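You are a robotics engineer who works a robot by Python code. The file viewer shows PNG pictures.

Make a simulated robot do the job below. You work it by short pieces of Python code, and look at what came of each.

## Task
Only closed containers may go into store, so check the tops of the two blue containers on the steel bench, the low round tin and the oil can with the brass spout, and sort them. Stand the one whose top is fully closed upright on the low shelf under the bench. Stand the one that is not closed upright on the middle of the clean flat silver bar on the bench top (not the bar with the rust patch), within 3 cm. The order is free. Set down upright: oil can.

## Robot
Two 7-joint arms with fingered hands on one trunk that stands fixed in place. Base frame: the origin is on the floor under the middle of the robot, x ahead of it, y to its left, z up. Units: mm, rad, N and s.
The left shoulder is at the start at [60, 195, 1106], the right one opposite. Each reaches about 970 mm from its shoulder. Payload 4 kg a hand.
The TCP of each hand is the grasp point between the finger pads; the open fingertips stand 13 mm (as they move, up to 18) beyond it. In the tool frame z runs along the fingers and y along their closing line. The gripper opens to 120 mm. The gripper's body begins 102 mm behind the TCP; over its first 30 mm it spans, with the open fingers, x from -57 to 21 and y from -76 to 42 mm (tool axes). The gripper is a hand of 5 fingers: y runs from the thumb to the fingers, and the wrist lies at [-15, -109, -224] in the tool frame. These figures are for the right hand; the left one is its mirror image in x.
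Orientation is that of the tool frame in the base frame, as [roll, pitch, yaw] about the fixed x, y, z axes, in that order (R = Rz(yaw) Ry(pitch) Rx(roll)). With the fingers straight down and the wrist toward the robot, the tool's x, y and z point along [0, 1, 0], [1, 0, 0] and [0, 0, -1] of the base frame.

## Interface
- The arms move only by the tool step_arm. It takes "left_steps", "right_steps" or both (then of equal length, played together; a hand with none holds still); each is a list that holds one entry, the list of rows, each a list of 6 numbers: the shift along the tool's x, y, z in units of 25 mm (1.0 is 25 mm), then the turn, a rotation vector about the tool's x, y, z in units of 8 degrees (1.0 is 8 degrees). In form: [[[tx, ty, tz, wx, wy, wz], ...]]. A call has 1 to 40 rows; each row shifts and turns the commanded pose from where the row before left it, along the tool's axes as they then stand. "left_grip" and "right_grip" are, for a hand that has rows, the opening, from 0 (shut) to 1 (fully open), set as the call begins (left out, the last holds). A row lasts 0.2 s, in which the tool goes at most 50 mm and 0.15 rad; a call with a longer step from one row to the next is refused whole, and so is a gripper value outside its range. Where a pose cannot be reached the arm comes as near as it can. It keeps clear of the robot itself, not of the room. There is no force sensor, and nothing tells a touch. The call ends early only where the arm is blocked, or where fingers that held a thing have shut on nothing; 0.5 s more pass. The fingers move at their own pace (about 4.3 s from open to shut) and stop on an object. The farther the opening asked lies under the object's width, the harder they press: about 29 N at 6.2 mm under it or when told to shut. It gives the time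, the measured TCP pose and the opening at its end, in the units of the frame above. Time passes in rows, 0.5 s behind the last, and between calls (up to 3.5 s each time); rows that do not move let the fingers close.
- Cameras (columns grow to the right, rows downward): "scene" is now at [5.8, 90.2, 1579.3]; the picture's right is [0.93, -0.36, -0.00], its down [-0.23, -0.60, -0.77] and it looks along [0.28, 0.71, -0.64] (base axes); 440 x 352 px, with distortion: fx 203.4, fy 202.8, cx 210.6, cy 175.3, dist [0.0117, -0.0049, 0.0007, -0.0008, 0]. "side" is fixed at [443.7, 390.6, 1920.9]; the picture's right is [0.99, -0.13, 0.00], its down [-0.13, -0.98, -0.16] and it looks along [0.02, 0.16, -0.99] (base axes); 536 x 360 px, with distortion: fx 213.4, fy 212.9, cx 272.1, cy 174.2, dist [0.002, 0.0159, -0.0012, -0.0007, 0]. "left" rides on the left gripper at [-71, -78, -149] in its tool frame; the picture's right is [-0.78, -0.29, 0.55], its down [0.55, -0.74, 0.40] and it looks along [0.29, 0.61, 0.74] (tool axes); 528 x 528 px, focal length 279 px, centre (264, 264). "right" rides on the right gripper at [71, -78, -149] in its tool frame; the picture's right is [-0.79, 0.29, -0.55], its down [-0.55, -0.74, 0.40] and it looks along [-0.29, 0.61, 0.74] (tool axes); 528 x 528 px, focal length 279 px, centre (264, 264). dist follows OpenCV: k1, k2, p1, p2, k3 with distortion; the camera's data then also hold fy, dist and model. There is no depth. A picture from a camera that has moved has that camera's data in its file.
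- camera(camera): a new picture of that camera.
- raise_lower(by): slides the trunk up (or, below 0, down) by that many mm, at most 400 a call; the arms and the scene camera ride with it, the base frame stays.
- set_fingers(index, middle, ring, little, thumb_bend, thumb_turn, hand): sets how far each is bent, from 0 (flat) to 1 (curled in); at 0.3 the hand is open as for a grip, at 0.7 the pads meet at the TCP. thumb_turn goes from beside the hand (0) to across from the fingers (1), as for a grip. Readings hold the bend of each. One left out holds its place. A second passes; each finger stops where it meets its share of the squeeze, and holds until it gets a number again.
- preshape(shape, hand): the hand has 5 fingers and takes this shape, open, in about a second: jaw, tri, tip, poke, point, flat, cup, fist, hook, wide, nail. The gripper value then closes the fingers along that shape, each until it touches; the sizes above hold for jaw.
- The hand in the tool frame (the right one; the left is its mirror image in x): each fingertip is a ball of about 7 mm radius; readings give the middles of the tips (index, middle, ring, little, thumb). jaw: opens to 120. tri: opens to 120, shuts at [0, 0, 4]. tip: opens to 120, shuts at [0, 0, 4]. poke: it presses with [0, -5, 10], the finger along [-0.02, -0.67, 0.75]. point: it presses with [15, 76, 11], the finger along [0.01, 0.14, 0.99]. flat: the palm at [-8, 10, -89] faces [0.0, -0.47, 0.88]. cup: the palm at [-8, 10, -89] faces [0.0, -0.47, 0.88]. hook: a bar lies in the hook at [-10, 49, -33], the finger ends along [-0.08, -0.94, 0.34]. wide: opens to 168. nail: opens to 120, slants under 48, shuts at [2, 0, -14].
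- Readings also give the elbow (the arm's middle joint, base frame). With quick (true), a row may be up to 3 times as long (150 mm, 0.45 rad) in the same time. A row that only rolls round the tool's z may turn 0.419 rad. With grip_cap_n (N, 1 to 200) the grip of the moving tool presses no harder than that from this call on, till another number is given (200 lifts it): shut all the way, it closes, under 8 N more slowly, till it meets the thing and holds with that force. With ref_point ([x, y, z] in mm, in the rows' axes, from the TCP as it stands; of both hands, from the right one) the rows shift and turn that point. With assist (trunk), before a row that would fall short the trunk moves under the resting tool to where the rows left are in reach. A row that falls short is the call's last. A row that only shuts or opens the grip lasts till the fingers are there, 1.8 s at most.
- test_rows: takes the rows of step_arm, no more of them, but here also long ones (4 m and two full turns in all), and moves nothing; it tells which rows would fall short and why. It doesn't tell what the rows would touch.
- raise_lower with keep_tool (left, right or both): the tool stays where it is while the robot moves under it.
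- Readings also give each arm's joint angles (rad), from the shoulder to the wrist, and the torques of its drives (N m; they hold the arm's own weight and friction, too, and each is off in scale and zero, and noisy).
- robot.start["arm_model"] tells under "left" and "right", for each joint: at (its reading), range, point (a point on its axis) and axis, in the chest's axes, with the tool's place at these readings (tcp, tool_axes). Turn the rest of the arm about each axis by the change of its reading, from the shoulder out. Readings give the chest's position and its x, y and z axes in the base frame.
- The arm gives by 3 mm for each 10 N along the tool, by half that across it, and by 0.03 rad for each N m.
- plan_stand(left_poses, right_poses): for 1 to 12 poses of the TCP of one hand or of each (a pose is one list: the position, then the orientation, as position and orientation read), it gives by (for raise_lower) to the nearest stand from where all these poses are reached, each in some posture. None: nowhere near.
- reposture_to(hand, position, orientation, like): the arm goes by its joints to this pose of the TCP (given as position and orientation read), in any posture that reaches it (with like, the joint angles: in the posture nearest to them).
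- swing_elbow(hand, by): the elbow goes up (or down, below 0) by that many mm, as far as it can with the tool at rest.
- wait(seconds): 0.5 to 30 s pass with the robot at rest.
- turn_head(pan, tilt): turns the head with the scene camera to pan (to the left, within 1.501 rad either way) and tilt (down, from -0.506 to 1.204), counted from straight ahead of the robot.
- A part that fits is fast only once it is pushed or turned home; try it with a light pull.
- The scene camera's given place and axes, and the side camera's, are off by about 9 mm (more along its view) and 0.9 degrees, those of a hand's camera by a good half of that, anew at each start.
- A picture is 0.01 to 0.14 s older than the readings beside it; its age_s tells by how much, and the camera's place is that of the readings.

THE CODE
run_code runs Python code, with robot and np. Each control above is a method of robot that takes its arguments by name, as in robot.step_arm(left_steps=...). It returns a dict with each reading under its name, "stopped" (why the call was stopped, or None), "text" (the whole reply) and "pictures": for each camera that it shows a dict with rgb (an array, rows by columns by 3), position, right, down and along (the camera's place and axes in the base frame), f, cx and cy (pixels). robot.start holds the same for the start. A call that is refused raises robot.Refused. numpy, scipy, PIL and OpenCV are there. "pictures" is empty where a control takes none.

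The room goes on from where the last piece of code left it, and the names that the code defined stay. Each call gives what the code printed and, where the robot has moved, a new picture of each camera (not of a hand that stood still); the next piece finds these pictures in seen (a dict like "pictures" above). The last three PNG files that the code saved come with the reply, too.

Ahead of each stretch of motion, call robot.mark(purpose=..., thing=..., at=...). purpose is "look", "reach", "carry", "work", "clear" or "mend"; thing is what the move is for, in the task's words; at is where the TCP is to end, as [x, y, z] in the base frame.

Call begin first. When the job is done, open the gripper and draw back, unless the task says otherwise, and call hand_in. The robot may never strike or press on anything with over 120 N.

Request:
begin()

```text
The code runs in /workdir/runs/start0.
time: 0.0
left_position: [194.8, 596.9, 1132.0]
left_orientation: [3.14, 0.002, 1.572]
left_opening: 119.7
left_shape: jaw
left_bend: [0.3, 0.3, 0.3, 0.3, 0.3, 0.97]
left_fingertips: [[-5.9, 67.4, 4.7], [11.1, 66.4, 5.2], [28.5, 68.5, -0.6], [42.7, 69.3, -17.8], [0.1, -66.8, 1.6]]
left_joint angles: [0.517, -0.375, -0.541, 1.81, 0.258, 1.077, -1.258]
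left_joint torques: [0.27, -4.97, 3.62, -9.12, 0.1, -0.14, 0.04]
left_elbow: [-36.1, 280.3, 1435.2]
right_position: [624.8, 7.4, 1139.4]
right_orientation: [3.141, 0.002, 1.571]
right_opening: 119.7
right_shape: jaw
right_bend: [0.3, 0.3, 0.3, 0.3, 0.3, 0.97]
right_fingertips: [[5.6, 67.1, 5.8], [-11.0, 66.8, 4.8], [-28.0, 67.7, -0.5], [-42.6, 68.7, -18.2], [0.7, -67.5, 1.7]]
right_joint angles: [-0.55, 0.433, 0.059, 1.74, -0.955, 0.799, 1.115]
right_joint torques: [-6.18, -17.28, 4.02, -9.09, -1.33, -0.38, 0.08]
right_elbow: [212.8, -208.1, 1425.1]
trunk travel left (down, up): [-528.0, 62.0]
chest position: [0.5, 2.2, 1106.6]
chest axes: [[1.0, 0.0, -0.0008], [0.0, 1.0, -0.0012], [0.0008, 0.0012, 1.0]]
head pan, tilt: [1.201, 0.696]
at 0 s; pictures: scene, right, left, side
```

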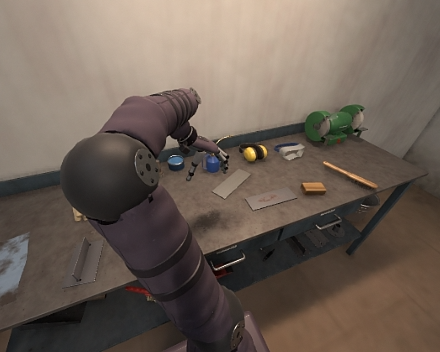

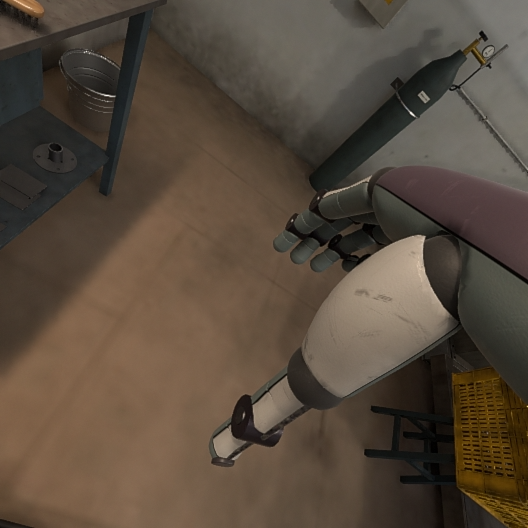

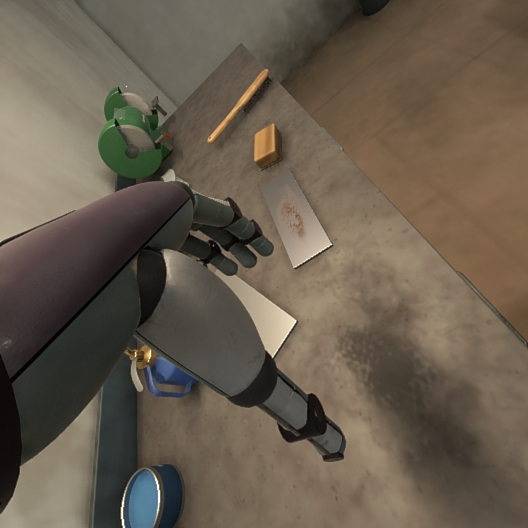

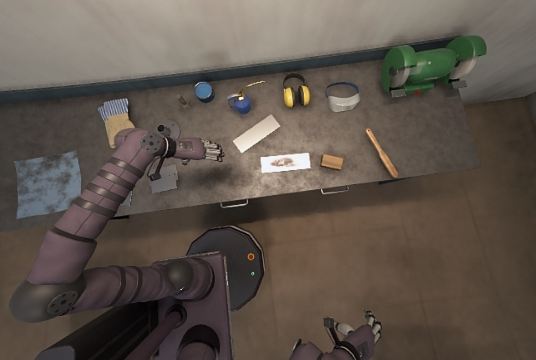

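```python
from PIL import Image
import json
S=robot.start
print(S.keys())
for k,v in S.items():
    if k not in('pictures','text'): print(k,v)
for n,p in S['pictures'].items():
    print(n,{k:v for k,v in p.items() if k!='rgb'})
def crop(p,box,scale,name):
    im=Image.fromarray(p['rgb']).crop(box)
    im=im.resize((int(im.width*scale),int(im.height*scale)),Image.BICUBIC); im.save(name)
P=S['pictures']
crop(P['scene'],(0,0,440,352),3,'a.png')
crop(P['side'],(140,50,380,220),5,'b.png')
crop(P['left'],(80,280,340,528),4,'c.png')
```

```text
dict_keys(['stopped', 'text', 'time', 'left_position', 'left_orientation', 'left_opening', 'left_shape', 'left_bend', 'left_fingertips', 'left_joint angles', 'left_joint torques', 'left_elbow', 'right_position', 'right_orientation', 'right_opening', 'right_shape', 'right_bend', 'right_fingertips', 'right_joint angles', 'right_joint torques', 'right_elbow', 'trunk travel left (down, up)', 'chest position', 'chest axes', 'head pan, tilt', 'pictures', 'arm_model'])
stopped None
time 0.0
left_position [194.8, 596.9, 1132.0]
left_orientation [3.14, 0.002, 1.572]
left_opening 119.7
left_shape jaw
left_bend [0.3, 0.3, 0.3, 0.3, 0.3, 0.97]
left_fingertips [[-5.9, 67.4, 4.7], [11.1, 66.4, 5.2], [28.5, 68.5, -0.6], [42.7, 69.3, -17.8], [0.1, -66.8, 1.6]]
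left_joint angles [0.517, -0.375, -0.541, 1.81, 0.258, 1.077, -1.258]
left_joint torques [0.27, -4.97, 3.62, -9.12, 0.1, -0.14, 0.04]
left_elbow [-36.1, 280.3, 1435.2]
right_position [624.8, 7.4, 1139.4]
right_orientation [3.141, 0.002, 1.571]
right_opening 119.7
right_shape jaw
right_bend [0.3, 0.3, 0.3, 0.3, 0.3, 0.97]
right_fingertips [[5.6, 67.1, 5.8], [-11.0, 66.8, 4.8], [-28.0, 67.7, -0.5], [-42.6, 68.7, -18.2], [0.7, -67.5, 1.7]]
right_joint angles [-0.55, 0.433, 0.059, 1.74, -0.955, 0.799, 1.115]
right_joint torques [-6.18, -17.28, 4.02, -9.09, -1.33, -0.38, 0.08]
right_elbow [212.8, -208.1, 1425.1]
trunk travel left (down, up) [-528.0, 62.0]
chest position [0.5, 2.2, 1106.6]
chest axes [[1.0, 0.0, -0.0008], [0.0, 1.0, -0.0012], [0.0008, 0.0012, 1.0]]
head pan, tilt [1.201, 0.696]
arm_model {'left': {'at': [0.51609, -0.37559, -0.54158, 1.81043, 0.25761, 1.07652, -1.25768], 'range': [[-2.25147, 2.25147], [-1.46608, 2.05949], [-2.56563, 2.56563], [0.03491, 2.56563], [-2.86234, 2.86234], [-2.00713, 2.00713], [-3.00197, 3.00197]], 'point': [[59.2, 136.6, -155.6], [59.1, 193.4, 0.6], [25.3, 209.0, 99.5], [-37.1, 279.3, 330.6], [12.0, 387.6, 340.6], [83.5, 609.1, 251.9], [125.7, 609.1, 196.0]], 'axis': [[-0.0008, 0.3418, 0.9398], [-0.4932, 0.8174, -0.2977], [0.3199, -0.1478, -0.9359], [-0.8397, 0.4133, -0.3523], [-0.5023, -0.8377, 0.2143], [-0.7593, 0.3087, -0.5728], [-0.6024, -0.0009, 0.7982]], 'slides': [False, False, False, False, False, False, False], 'tcp': [192.3, 594.3, 28.3], 'tool_axes': [[0.0001, 1.0, 0.0012], [1.0, -0.0001, 0.0008], [0.0008, 0.0012, -1.0]]}, 'right': {'at': [-0.55048, 0.43232, 0.05847, 1.74009, -0.954, 0.80006, 1.11544], 'range': [[-2.25147, 2.25147], [-1.46608, 2.05949], [-2.56563, 2.56563], [0.03491, 2.56563], [-2.86234, 2.86234], [-2.00713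, 2.00713], [-3.00197, 3.00197]], 'point': [[59.2, -138.7, -155.9], [59.1, -195.9, 0.1], [96.8, -207.2, 98.2], [212.6, -209.5, 319.2], [306.5, -136.4, 310.9], [514.5, -9.9, 258.2], [556.7, -9.9, 202.3]], 'axis': [[0.0008, 0.344, -0.939], [-0.5234, 0.8002, 0.2927], [0.3563, -0.1066, 0.9283], [-0.5677, 0.7644, 0.3056], [0.6715, 0.6448, -0.3653], [-0.7169, 0.4403, -0.5406], [0.6024, 0.001, -0.7982]], 'slides': [False, False, False, False, False, False, False], 'tcp': [623.3, 5.3, 34.6], 'tool_axes': [[-0.0001, 1.0, 0.0012], [1.0, 0.0001, 0.0008], [0.0008, 0.0012, -1.0]]}}
scene {'position': array([   5.8,   90.2, 1579.3]), 'right': array([ 9.320e-01, -3.624e-01, -3.000e-04]), 'down': array([-0.2329, -0.5983, -0.7667]), 'along': array([ 0.2776,  0.7146, -0.642 ]), 'f': 203.4, 'cx': 210.6, 'cy': 175.3, 'fy': 202.8, 'dist': array([ 0.0117, -0.0049,  0.0007, -0.0008,  0.    ]), 'model': 'radial', 'age_s': 0.111}
right {'position': array([ 546.2,   79.1, 1287.1]), 'right': array([ 0.2908, -0.7843,  0.5479]), 'down': array([-0.7354, -0.5496, -0.3964]), 'along': array([ 0.6119, -0.2877, -0.7367]), 'f': 279.3, 'cx': 264.0, 'cy': 264.0, 'age_s': 0.133}
left {'position': array([ 115.1,  527.6, 1281.7]), 'right': array([-0.2905, -0.7855, -0.5466]), 'down': array([-0.7357,  0.5486, -0.3973]), 'along': array([ 0.6119,  0.2867, -0.7371]), 'f': 279.3, 'cx': 264.0, 'cy': 264.0, 'age_s': 0.107}
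side {'position': array([ 443.7,  390.6, 1920.9]), 'right': array([ 0.9918, -0.1281,  0.    ]), 'down': array([-0.1264, -0.979 , -0.1596]), 'along': array([ 0.0204,  0.1583, -0.9872]), 'f': 213.4, 'cx': 272.1, 'cy': 174.2, 'fy': 212.9, 'dist': array([ 0.002 ,  0.0159, -0.0012, -0.0007,  0.    ]), 'model': 'radial', 'age_s': 0.115}
at 0 s; pictures: a.png, b.png, c.png
```

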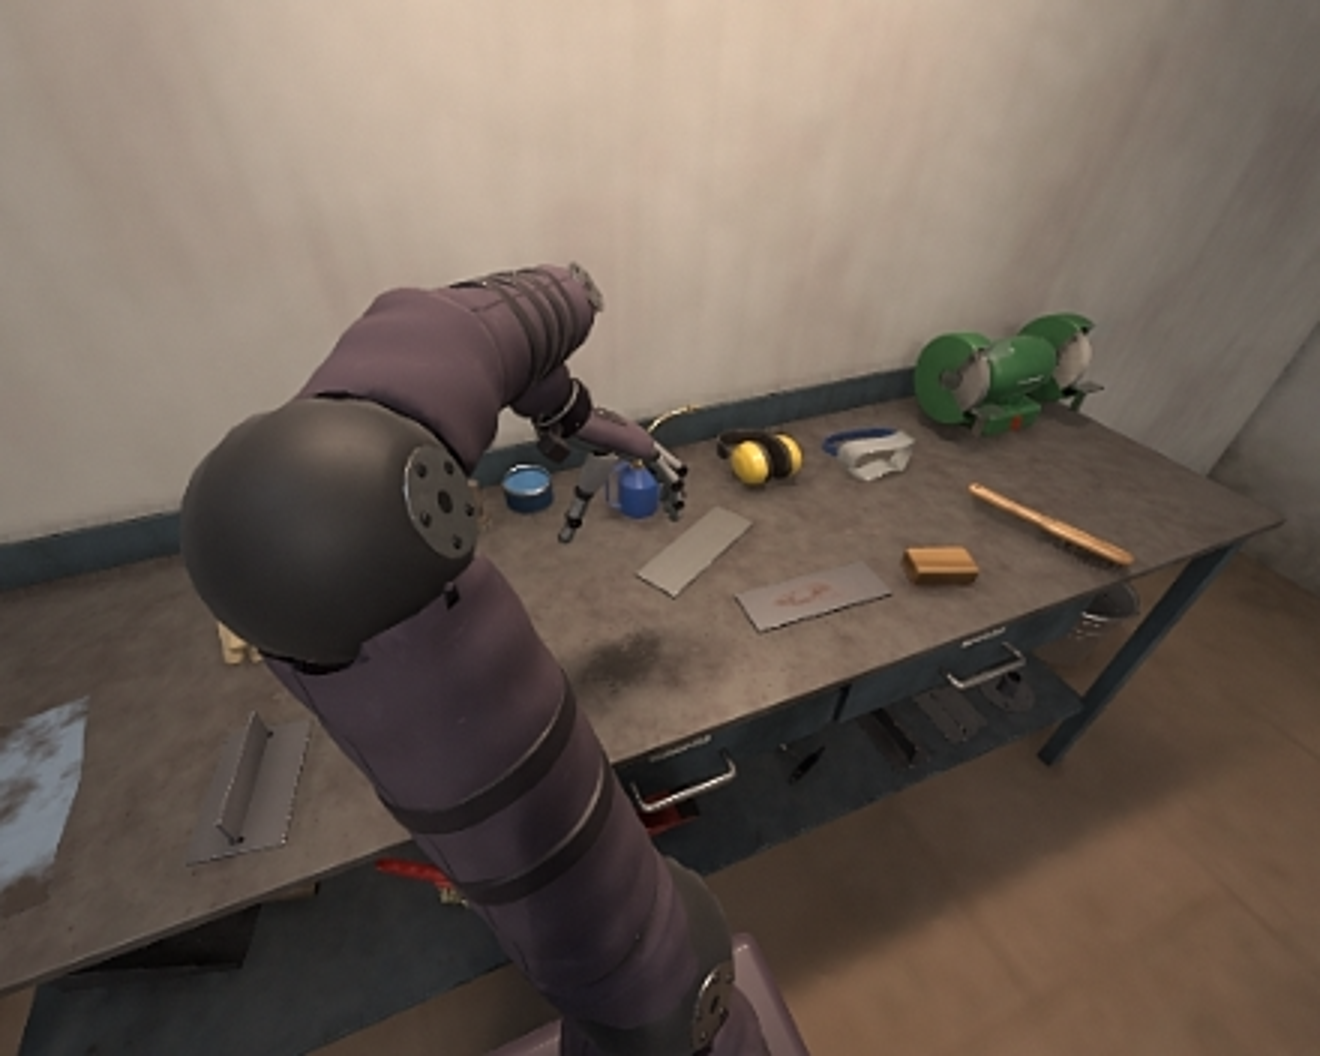

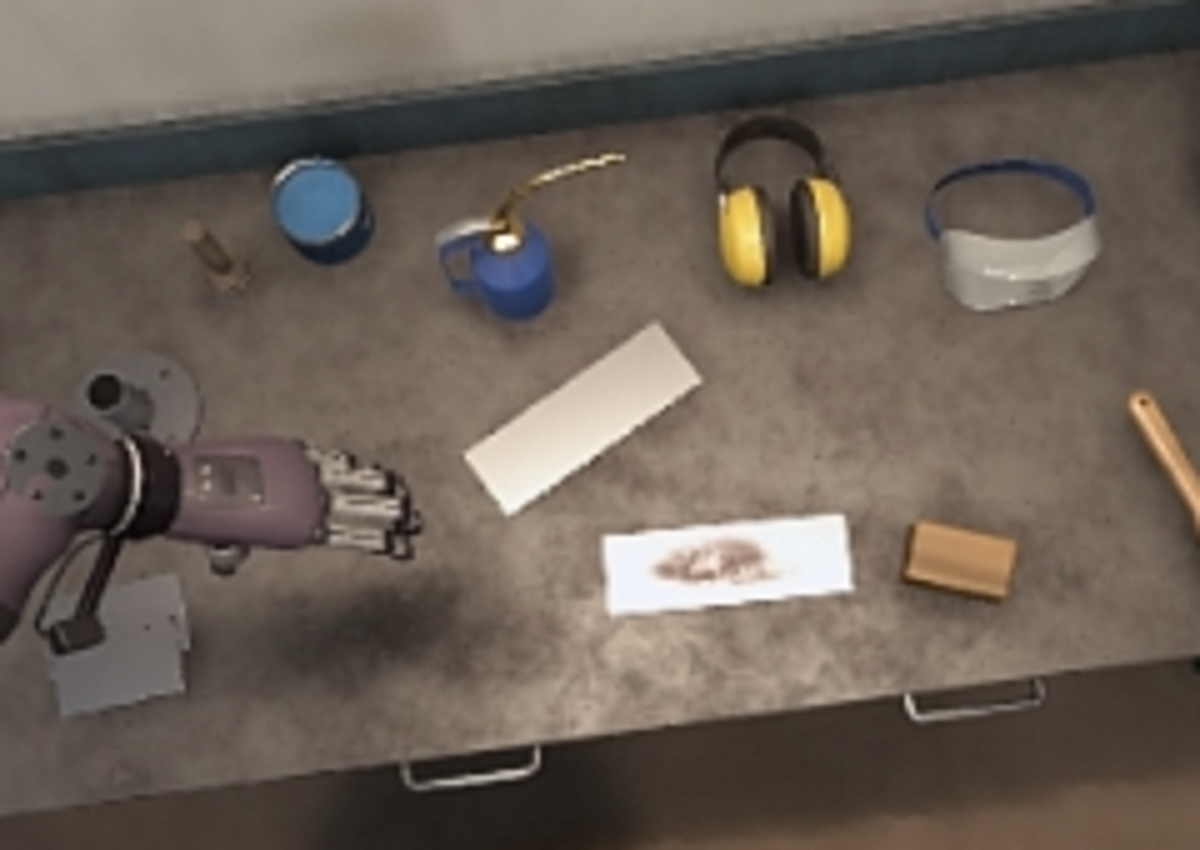

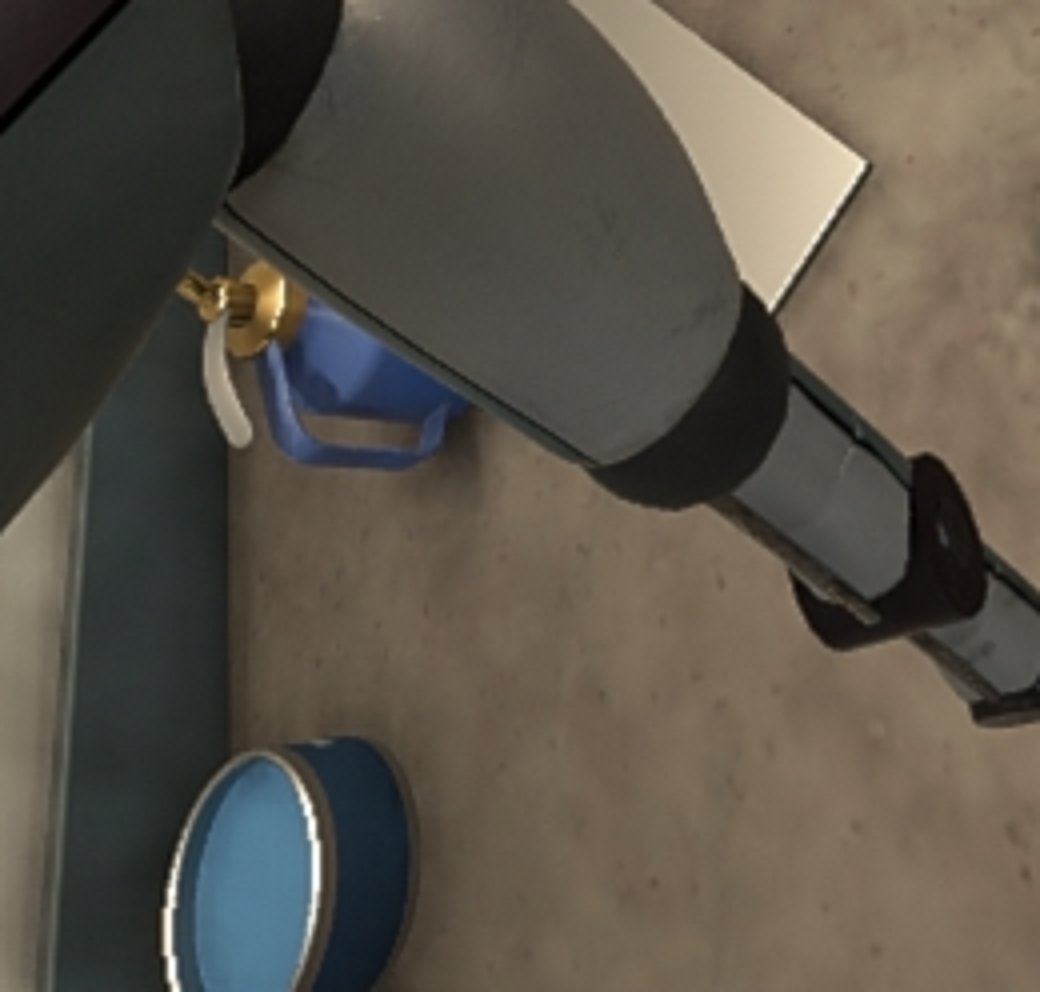

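```python
import cv2
from scipy.spatial.transform import Rotation as Rot
np.set_printoptions(precision=3,suppress=True,linewidth=160)
def Kd(p):
    K=np.array([[p['f'],0,p['cx']],[0,p.get('fy',p['f']),p['cy']],[0,0,1.]])
    return K,np.array(p.get('dist',np.zeros(5)),float)
def ray(p,u,v):
    K,d=Kd(p)
    x,y=cv2.undistortPoints(np.array([[[u,v]]],float),K,d)[0,0]
    r=x*np.array(p['right'])+y*np.array(p['down'])+np.array(p['along'])
    return np.array(p['position'],float),r/np.linalg.norm(r)
def onz(p,u,v,z):
    o,r=ray(p,u,v); return o+r*(z-o[2])/r[2]
def proj(p,X):
    K,d=Kd(p); X=np.atleast_2d(np.array(X,float))-p['position']
    M=np.array([p['right'],p['down'],p['along']])
    c=X@M.T
    return cv2.projectPoints(c,np.zeros(3),np.zeros(3),K,d)[0].reshape(-1,2)
def tri(obs):
    A=np.zeros((3,3));b=np.zeros(3)
    for p,u,v in obs:
        o,r=ray(p,u,v);M=np.eye(3)-np.outer(r,r);A+=M;b+=M@o
    X=np.linalg.solve(A,b)
    return X,[ (proj(p,X)[0]-[u,v]).round(1) for p,u,v in obs]
from PIL import ImageDraw
def zoom(p,box,scale,name,grid=10,pts=None,gain=1.0):
    a=p['rgb'] if isinstance(p,dict) else p
    if gain!=1: a=(255*(a/255.)**(1/gain)).astype(np.uint8)
    im=Image.fromarray(a).crop(box)
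    im=im.resize((int(im.width*scale),int(im.height*scale)),Image.BICUBIC)
    d=ImageDraw.Draw(im)
    if grid:
        for x in range((box[0]//grid+1)*grid,box[2],grid):
            X=(x+0.5-box[0])*scale; d.line([X,0,X,8],fill='yellow'); d.text((X+2,8),str(x),fill='yellow')
            for y in range((box[1]//grid+1)*grid,box[3],grid):
                Y=(y+0.5-box[1])*scale; d.ellipse([X-1,Y-1,X+1,Y+1],fill='yellow')
        for y in range((box[1]//grid+1)*grid,box[3],grid):
            Y=(y+0.5-box[1])*scale; d.line([0,Y,8,Y],fill='yellow'); d.text((10,Y-4),str(y),fill='yellow')
    if pts is not None:
        for u,v in pts:
            X=(u+0.5-box[0])*scale;Y=(v+0.5-box[1])*scale; d.ellipse([X-1.5,Y-1.5,X+1.5,Y+1.5],fill='red')
    im.save(name)
zoom(P['scene'],(155,125,315,220),8,'a.png')
zoom(P['side'],(170,70,320,180),8,'b.png')
zoom(P['left'],(100,430,210,528),9,'c.png')
```

```text
at 0 s; pictures: a.png, b.png, c.png
```

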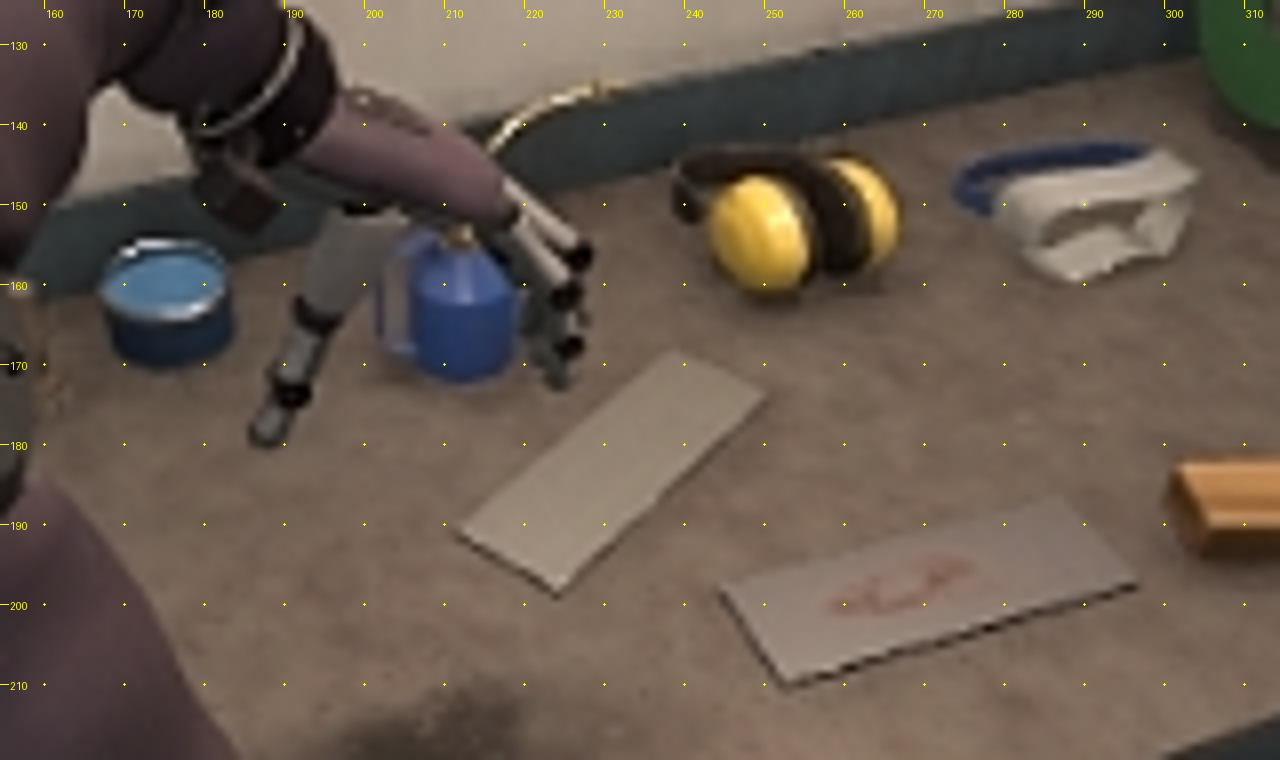

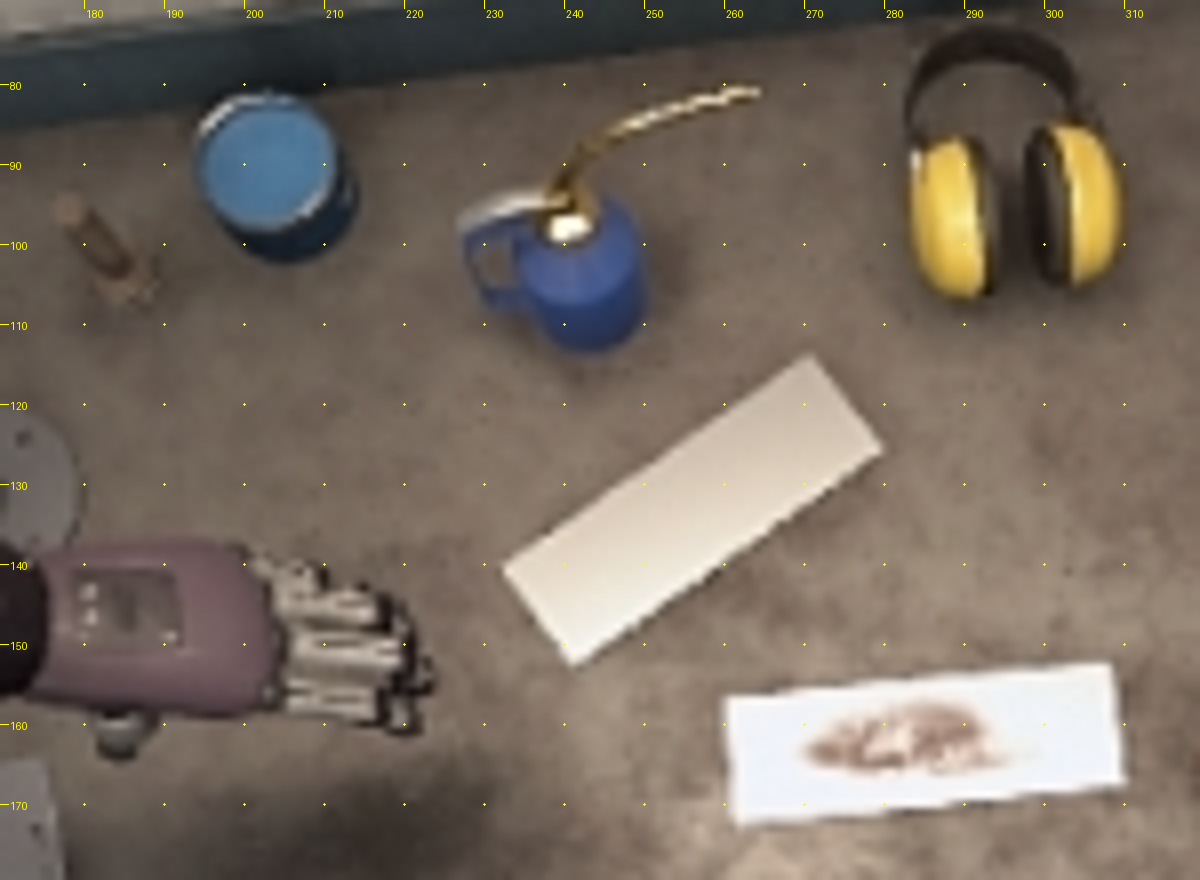

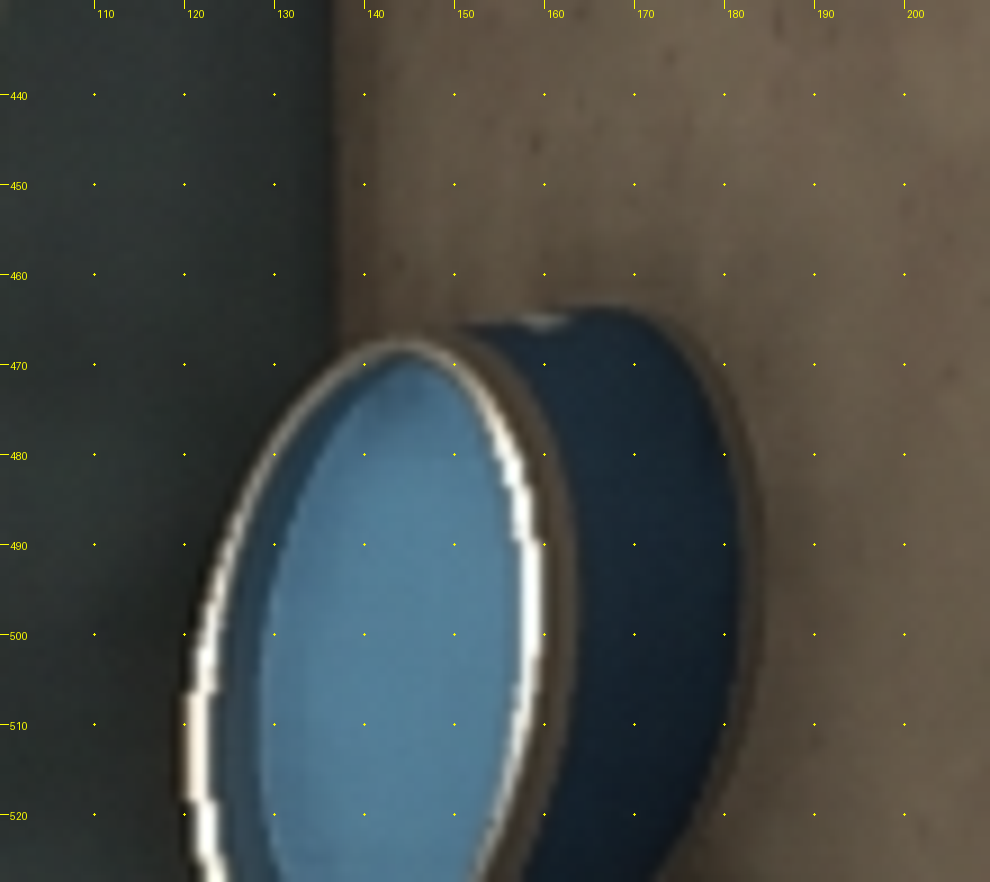

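```python
sc,sd,lf,rt=P['scene'],P['side'],P['left'],P['right']
print('bar', tri([(sc,211.5,190.7),(sd,232.2,140.6)]))
print(tri([(sc,224,198.7),(sd,241.2,152.8),(lf,296.5,320.8)]))
print(tri([(sc,250.3,173.7),(sd,280,125.6)]))
print(tri([(sc,238.5,168.2),(sd,270.8,113.6)]))
print('rust',tri([(sc,244.6,198),(sd,260,156.6),(lf,295.5,267.5)]))
print(tri([(sc,252.7,210),(sd,261.6,172.8),(lf,332,245)]))
print(tri([(sc,296.8,197.3),(sd,310.2,167.4),(lf,288,166)]))
print(tri([(sc,287,186.3),(sd,308.4,152.2)]))
print('tin top',tri([(sc,175.2,159.3),(sd,202.8,89.8),(lf,140.3,505)]))
print('cap',tri([(sc,211.8,153.5),(sd,240.5,96.5),(lf,144,356)]))
print('tip',tri([(sc,232,135.3),(sd,264.4,80.8)]))
zoom(sc,(190,170,440,352),5,'a.png',gain=1.7,grid=20)
zoom(sc,(0,220,220,352),5,'b.png',gain=1.7,grid=20)
zoom(rt,(0,0,200,270),4,'c.png',gain=1.5,grid=20)
```

```text
bar (array([279.352, 765.16 , 864.622]), [array([1.2, 0.6]), array([-1.1, -0.8])])
(array([316.831, 684.954, 867.761]), [array([2.3, 1.2]), array([-1.3,  0.9]), array([-6.5,  3.6])])
(array([534.195, 818.88 , 857.124]), [array([1.4, 0.6]), array([-1.3, -1.1])])
(array([496.045, 890.781, 855.329]), [array([1.1, 0.5]), array([-1. , -0.8])])
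rust (array([407.936, 648.671, 873.046]), [array([2.4, 1.2]), array([-1.5,  1.6]), array([-8.1,  3.7])])
(array([404.384, 568.579, 875.182]), [array([2.5, 1.4]), array([-1.9,  0.9]), array([-7.4,  2.5])])
(array([645.604, 561.272, 877.715]), [array([3.7, 0.6]), array([-2.2,  1.6]), array([-6.2,  4.6])])
(array([659.111, 658.045, 858.898]), [array([1.8, 0.7]), array([-1.3, -1.3])])
tin top (array([ 163.687, 1040.664,  900.246]), [array([0.8, 1.2]), array([-0.7, -0.4]), array([-3.5,  1.3])])
cap (array([357.45 , 941.412, 961.439]), [array([2.4, 0.2]), array([-0.7,  0.2]), array([-2.4,  5.7])])
tip (array([ 478.254,  968.45 , 1032.276]), [array([1. , 0.5]), array([-1.1, -0.9])])
at 0 s; pictures: a.png, b.png, c.png
```

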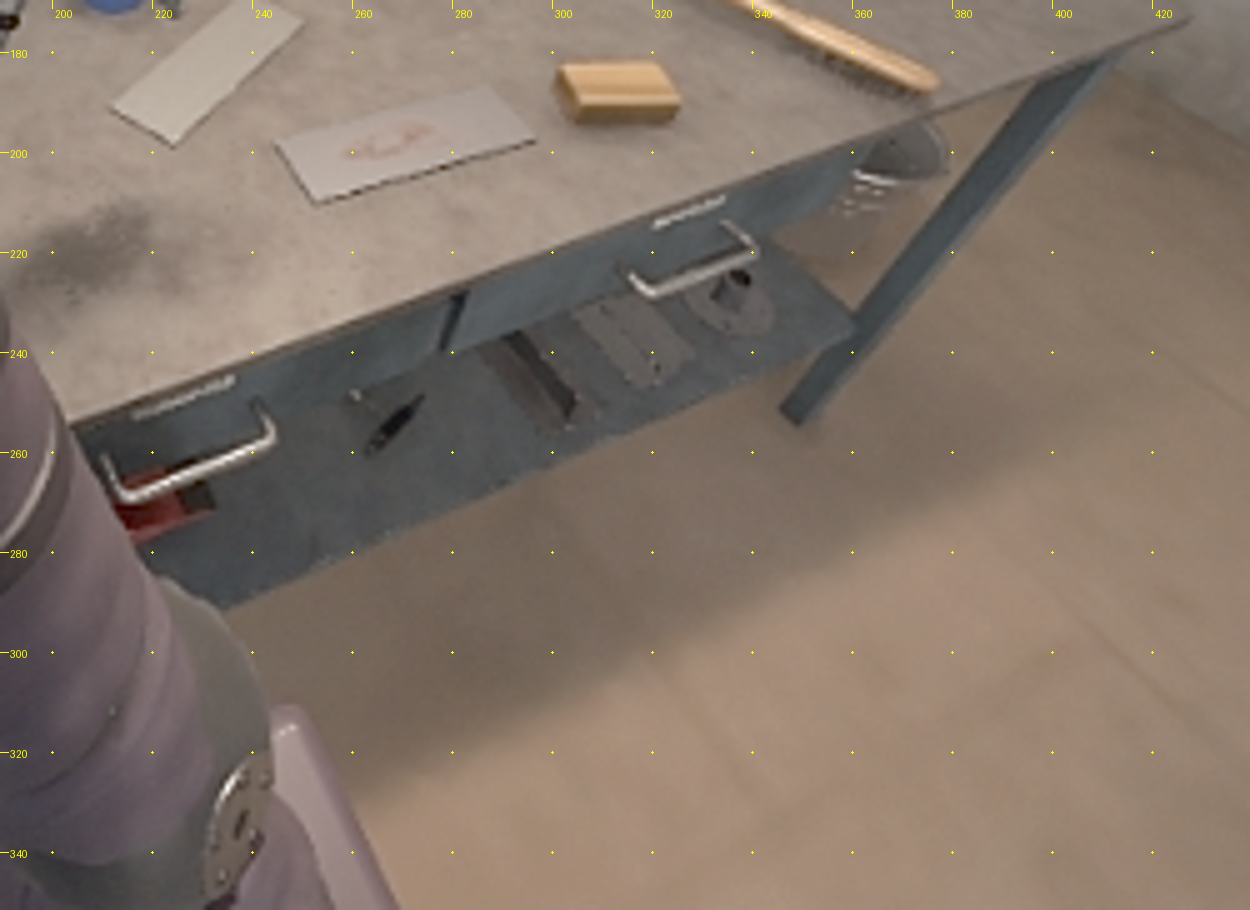

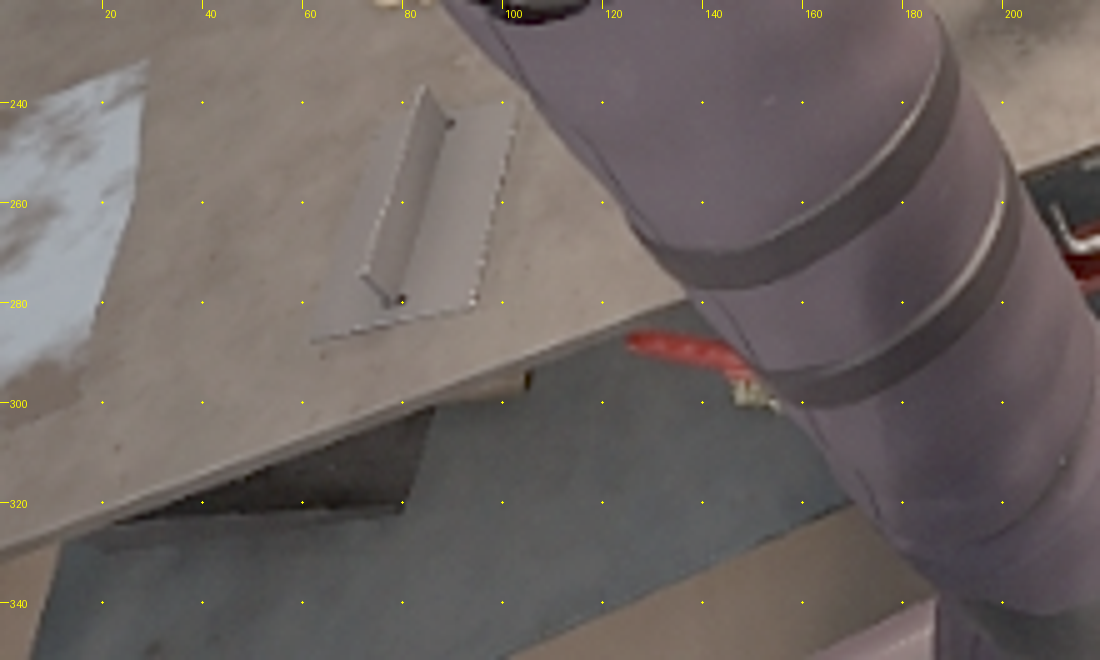

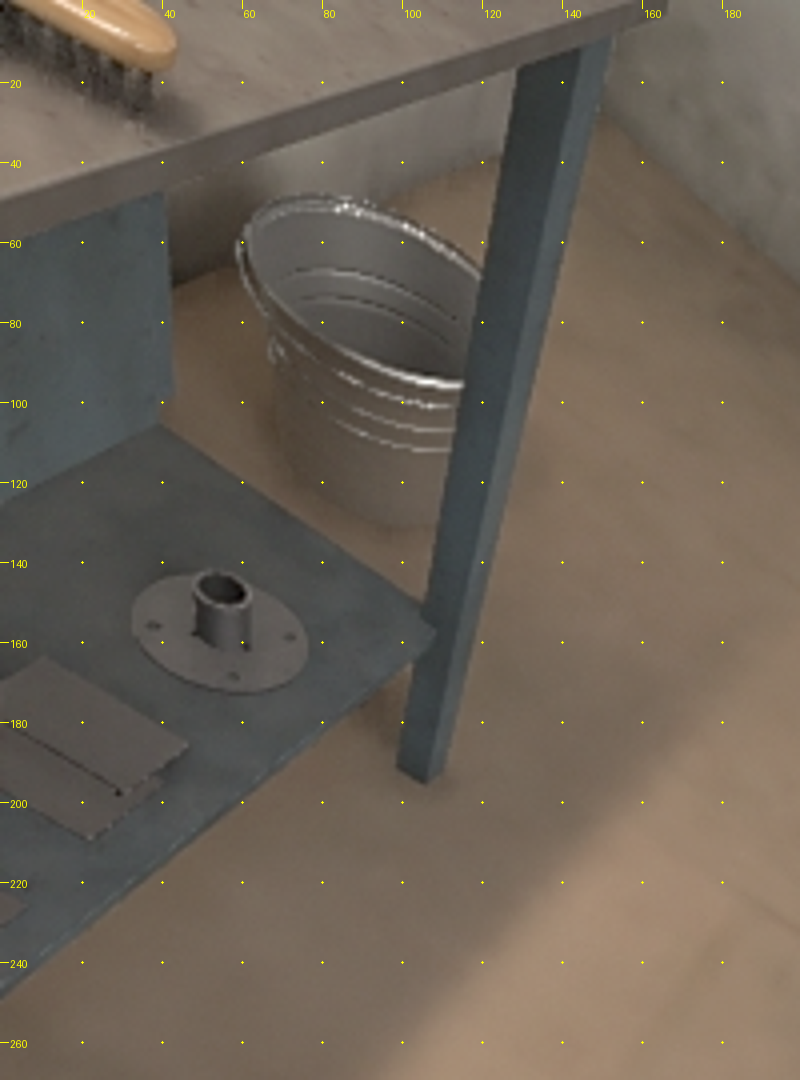

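```python
def Rof(o): return Rot.from_euler('xyz',o).as_matrix()
def tips(r,h): return np.array(r[h+'_position'])+np.array(r[h+'_fingertips'])@Rof(r[h+'_orientation']).T
TL=tips(S,'left');TR=tips(S,'right')
zoom(lf,(190,30,360,280),5,'a.png',pts=proj(lf,TL))
zoom(sd,(300,30,500,210),6,'b.png')
zoom(sc,(280,95,440,215),8,'c.png')
print(proj(sc,TL),proj(sd,TL),proj(sd,TR),proj(lf,TL),proj(rt,TR),sep='\n')
```

```text
[[226.887 171.654]
 [224.638 169.075]
 [223.258 164.959]
 [222.043 158.961]
 [189.902 179.044]]
[[217.955 161.925]
 [217.328 157.674]
 [217.08  152.827]
 [215.772 147.944]
 [182.114 164.665]]
[[359.391 311.363]
 [360.439 316.95 ]
 [362.433 323.395]
 [366.036 331.389]
 [320.433 318.995]]
[[253.6   248.753]
 [238.081 261.747]
 [217.008 268.779]
 [188.944 269.501]
 [313.224 441.733]]
[[276.781 251.393]
 [293.313 262.691]
 [313.469 270.787]
 [342.753 271.36 ]
 [217.316 447.273]]
at 0 s; pictures: a.png, b.png, c.png
```

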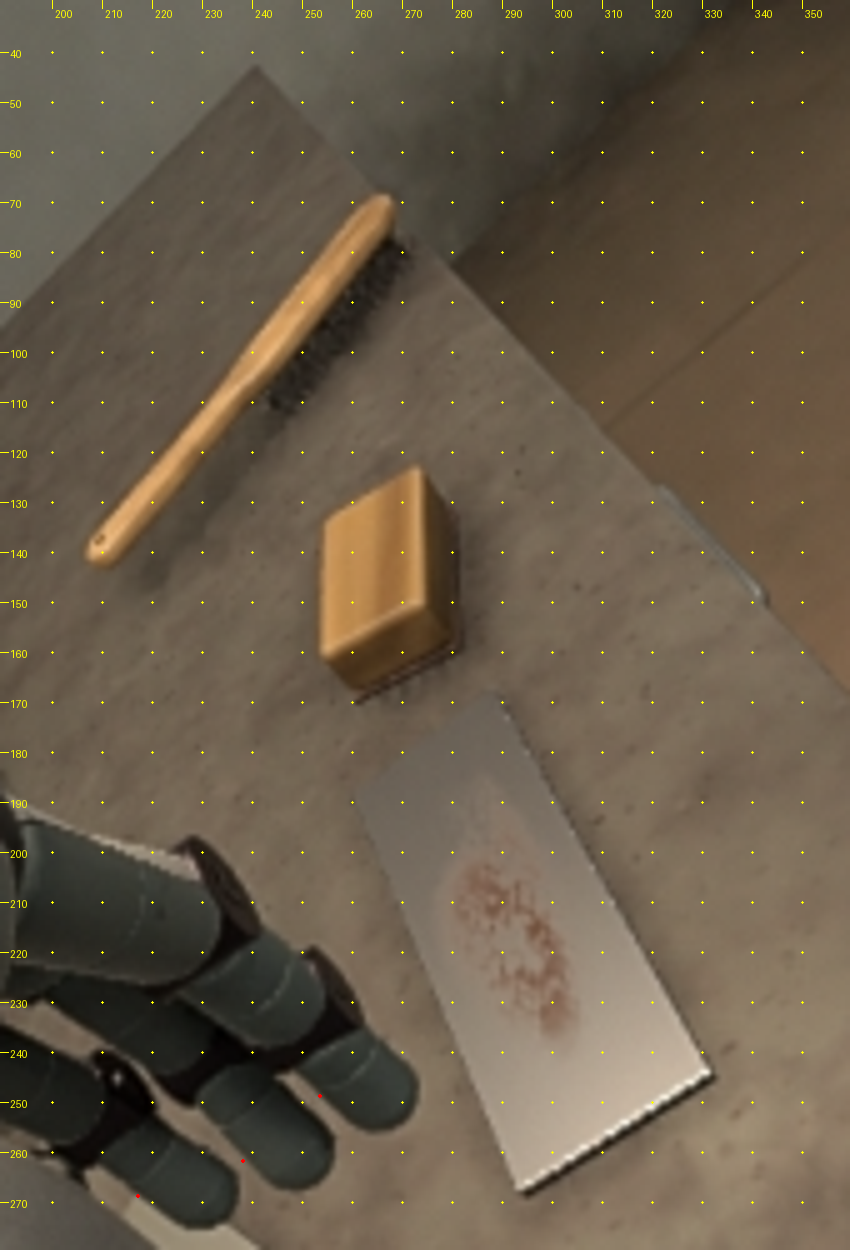

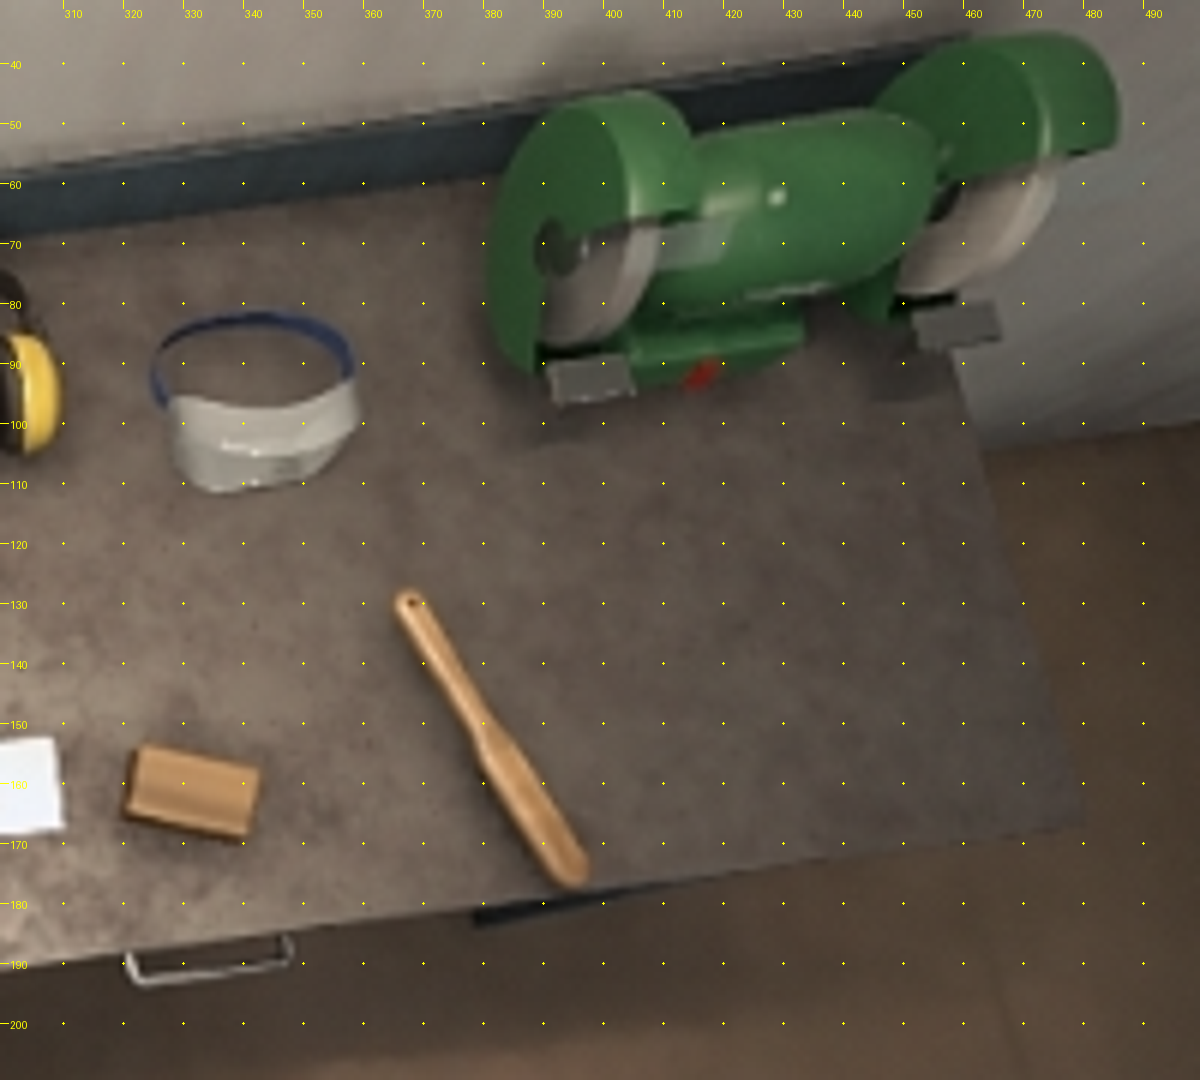

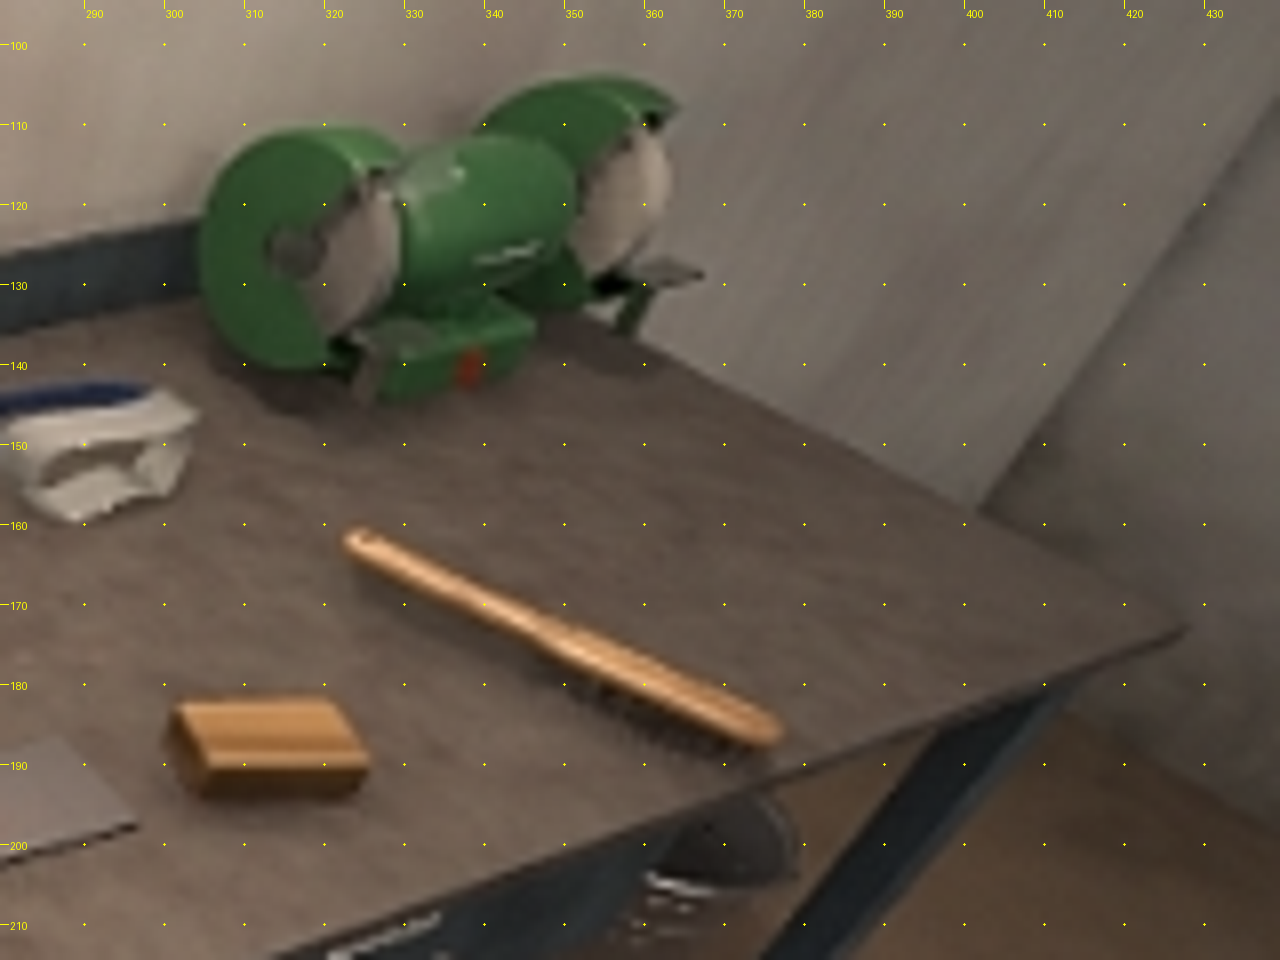

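```python
zoom(lf,(180,180,380,480),4,'a.png',pts=proj(lf,TL),gain=1.4)
zoom(sd,(0,80,400,360),3.5,'b.png',pts=np.vstack([proj(sd,TL),proj(sd,TR)]),grid=20,gain=1.3)
zoom(rt,(180,180,400,480),4,'c.png',pts=proj(rt,TR),gain=1.4)
```

```text
at 0 s; pictures: a.png, b.png, c.png
```

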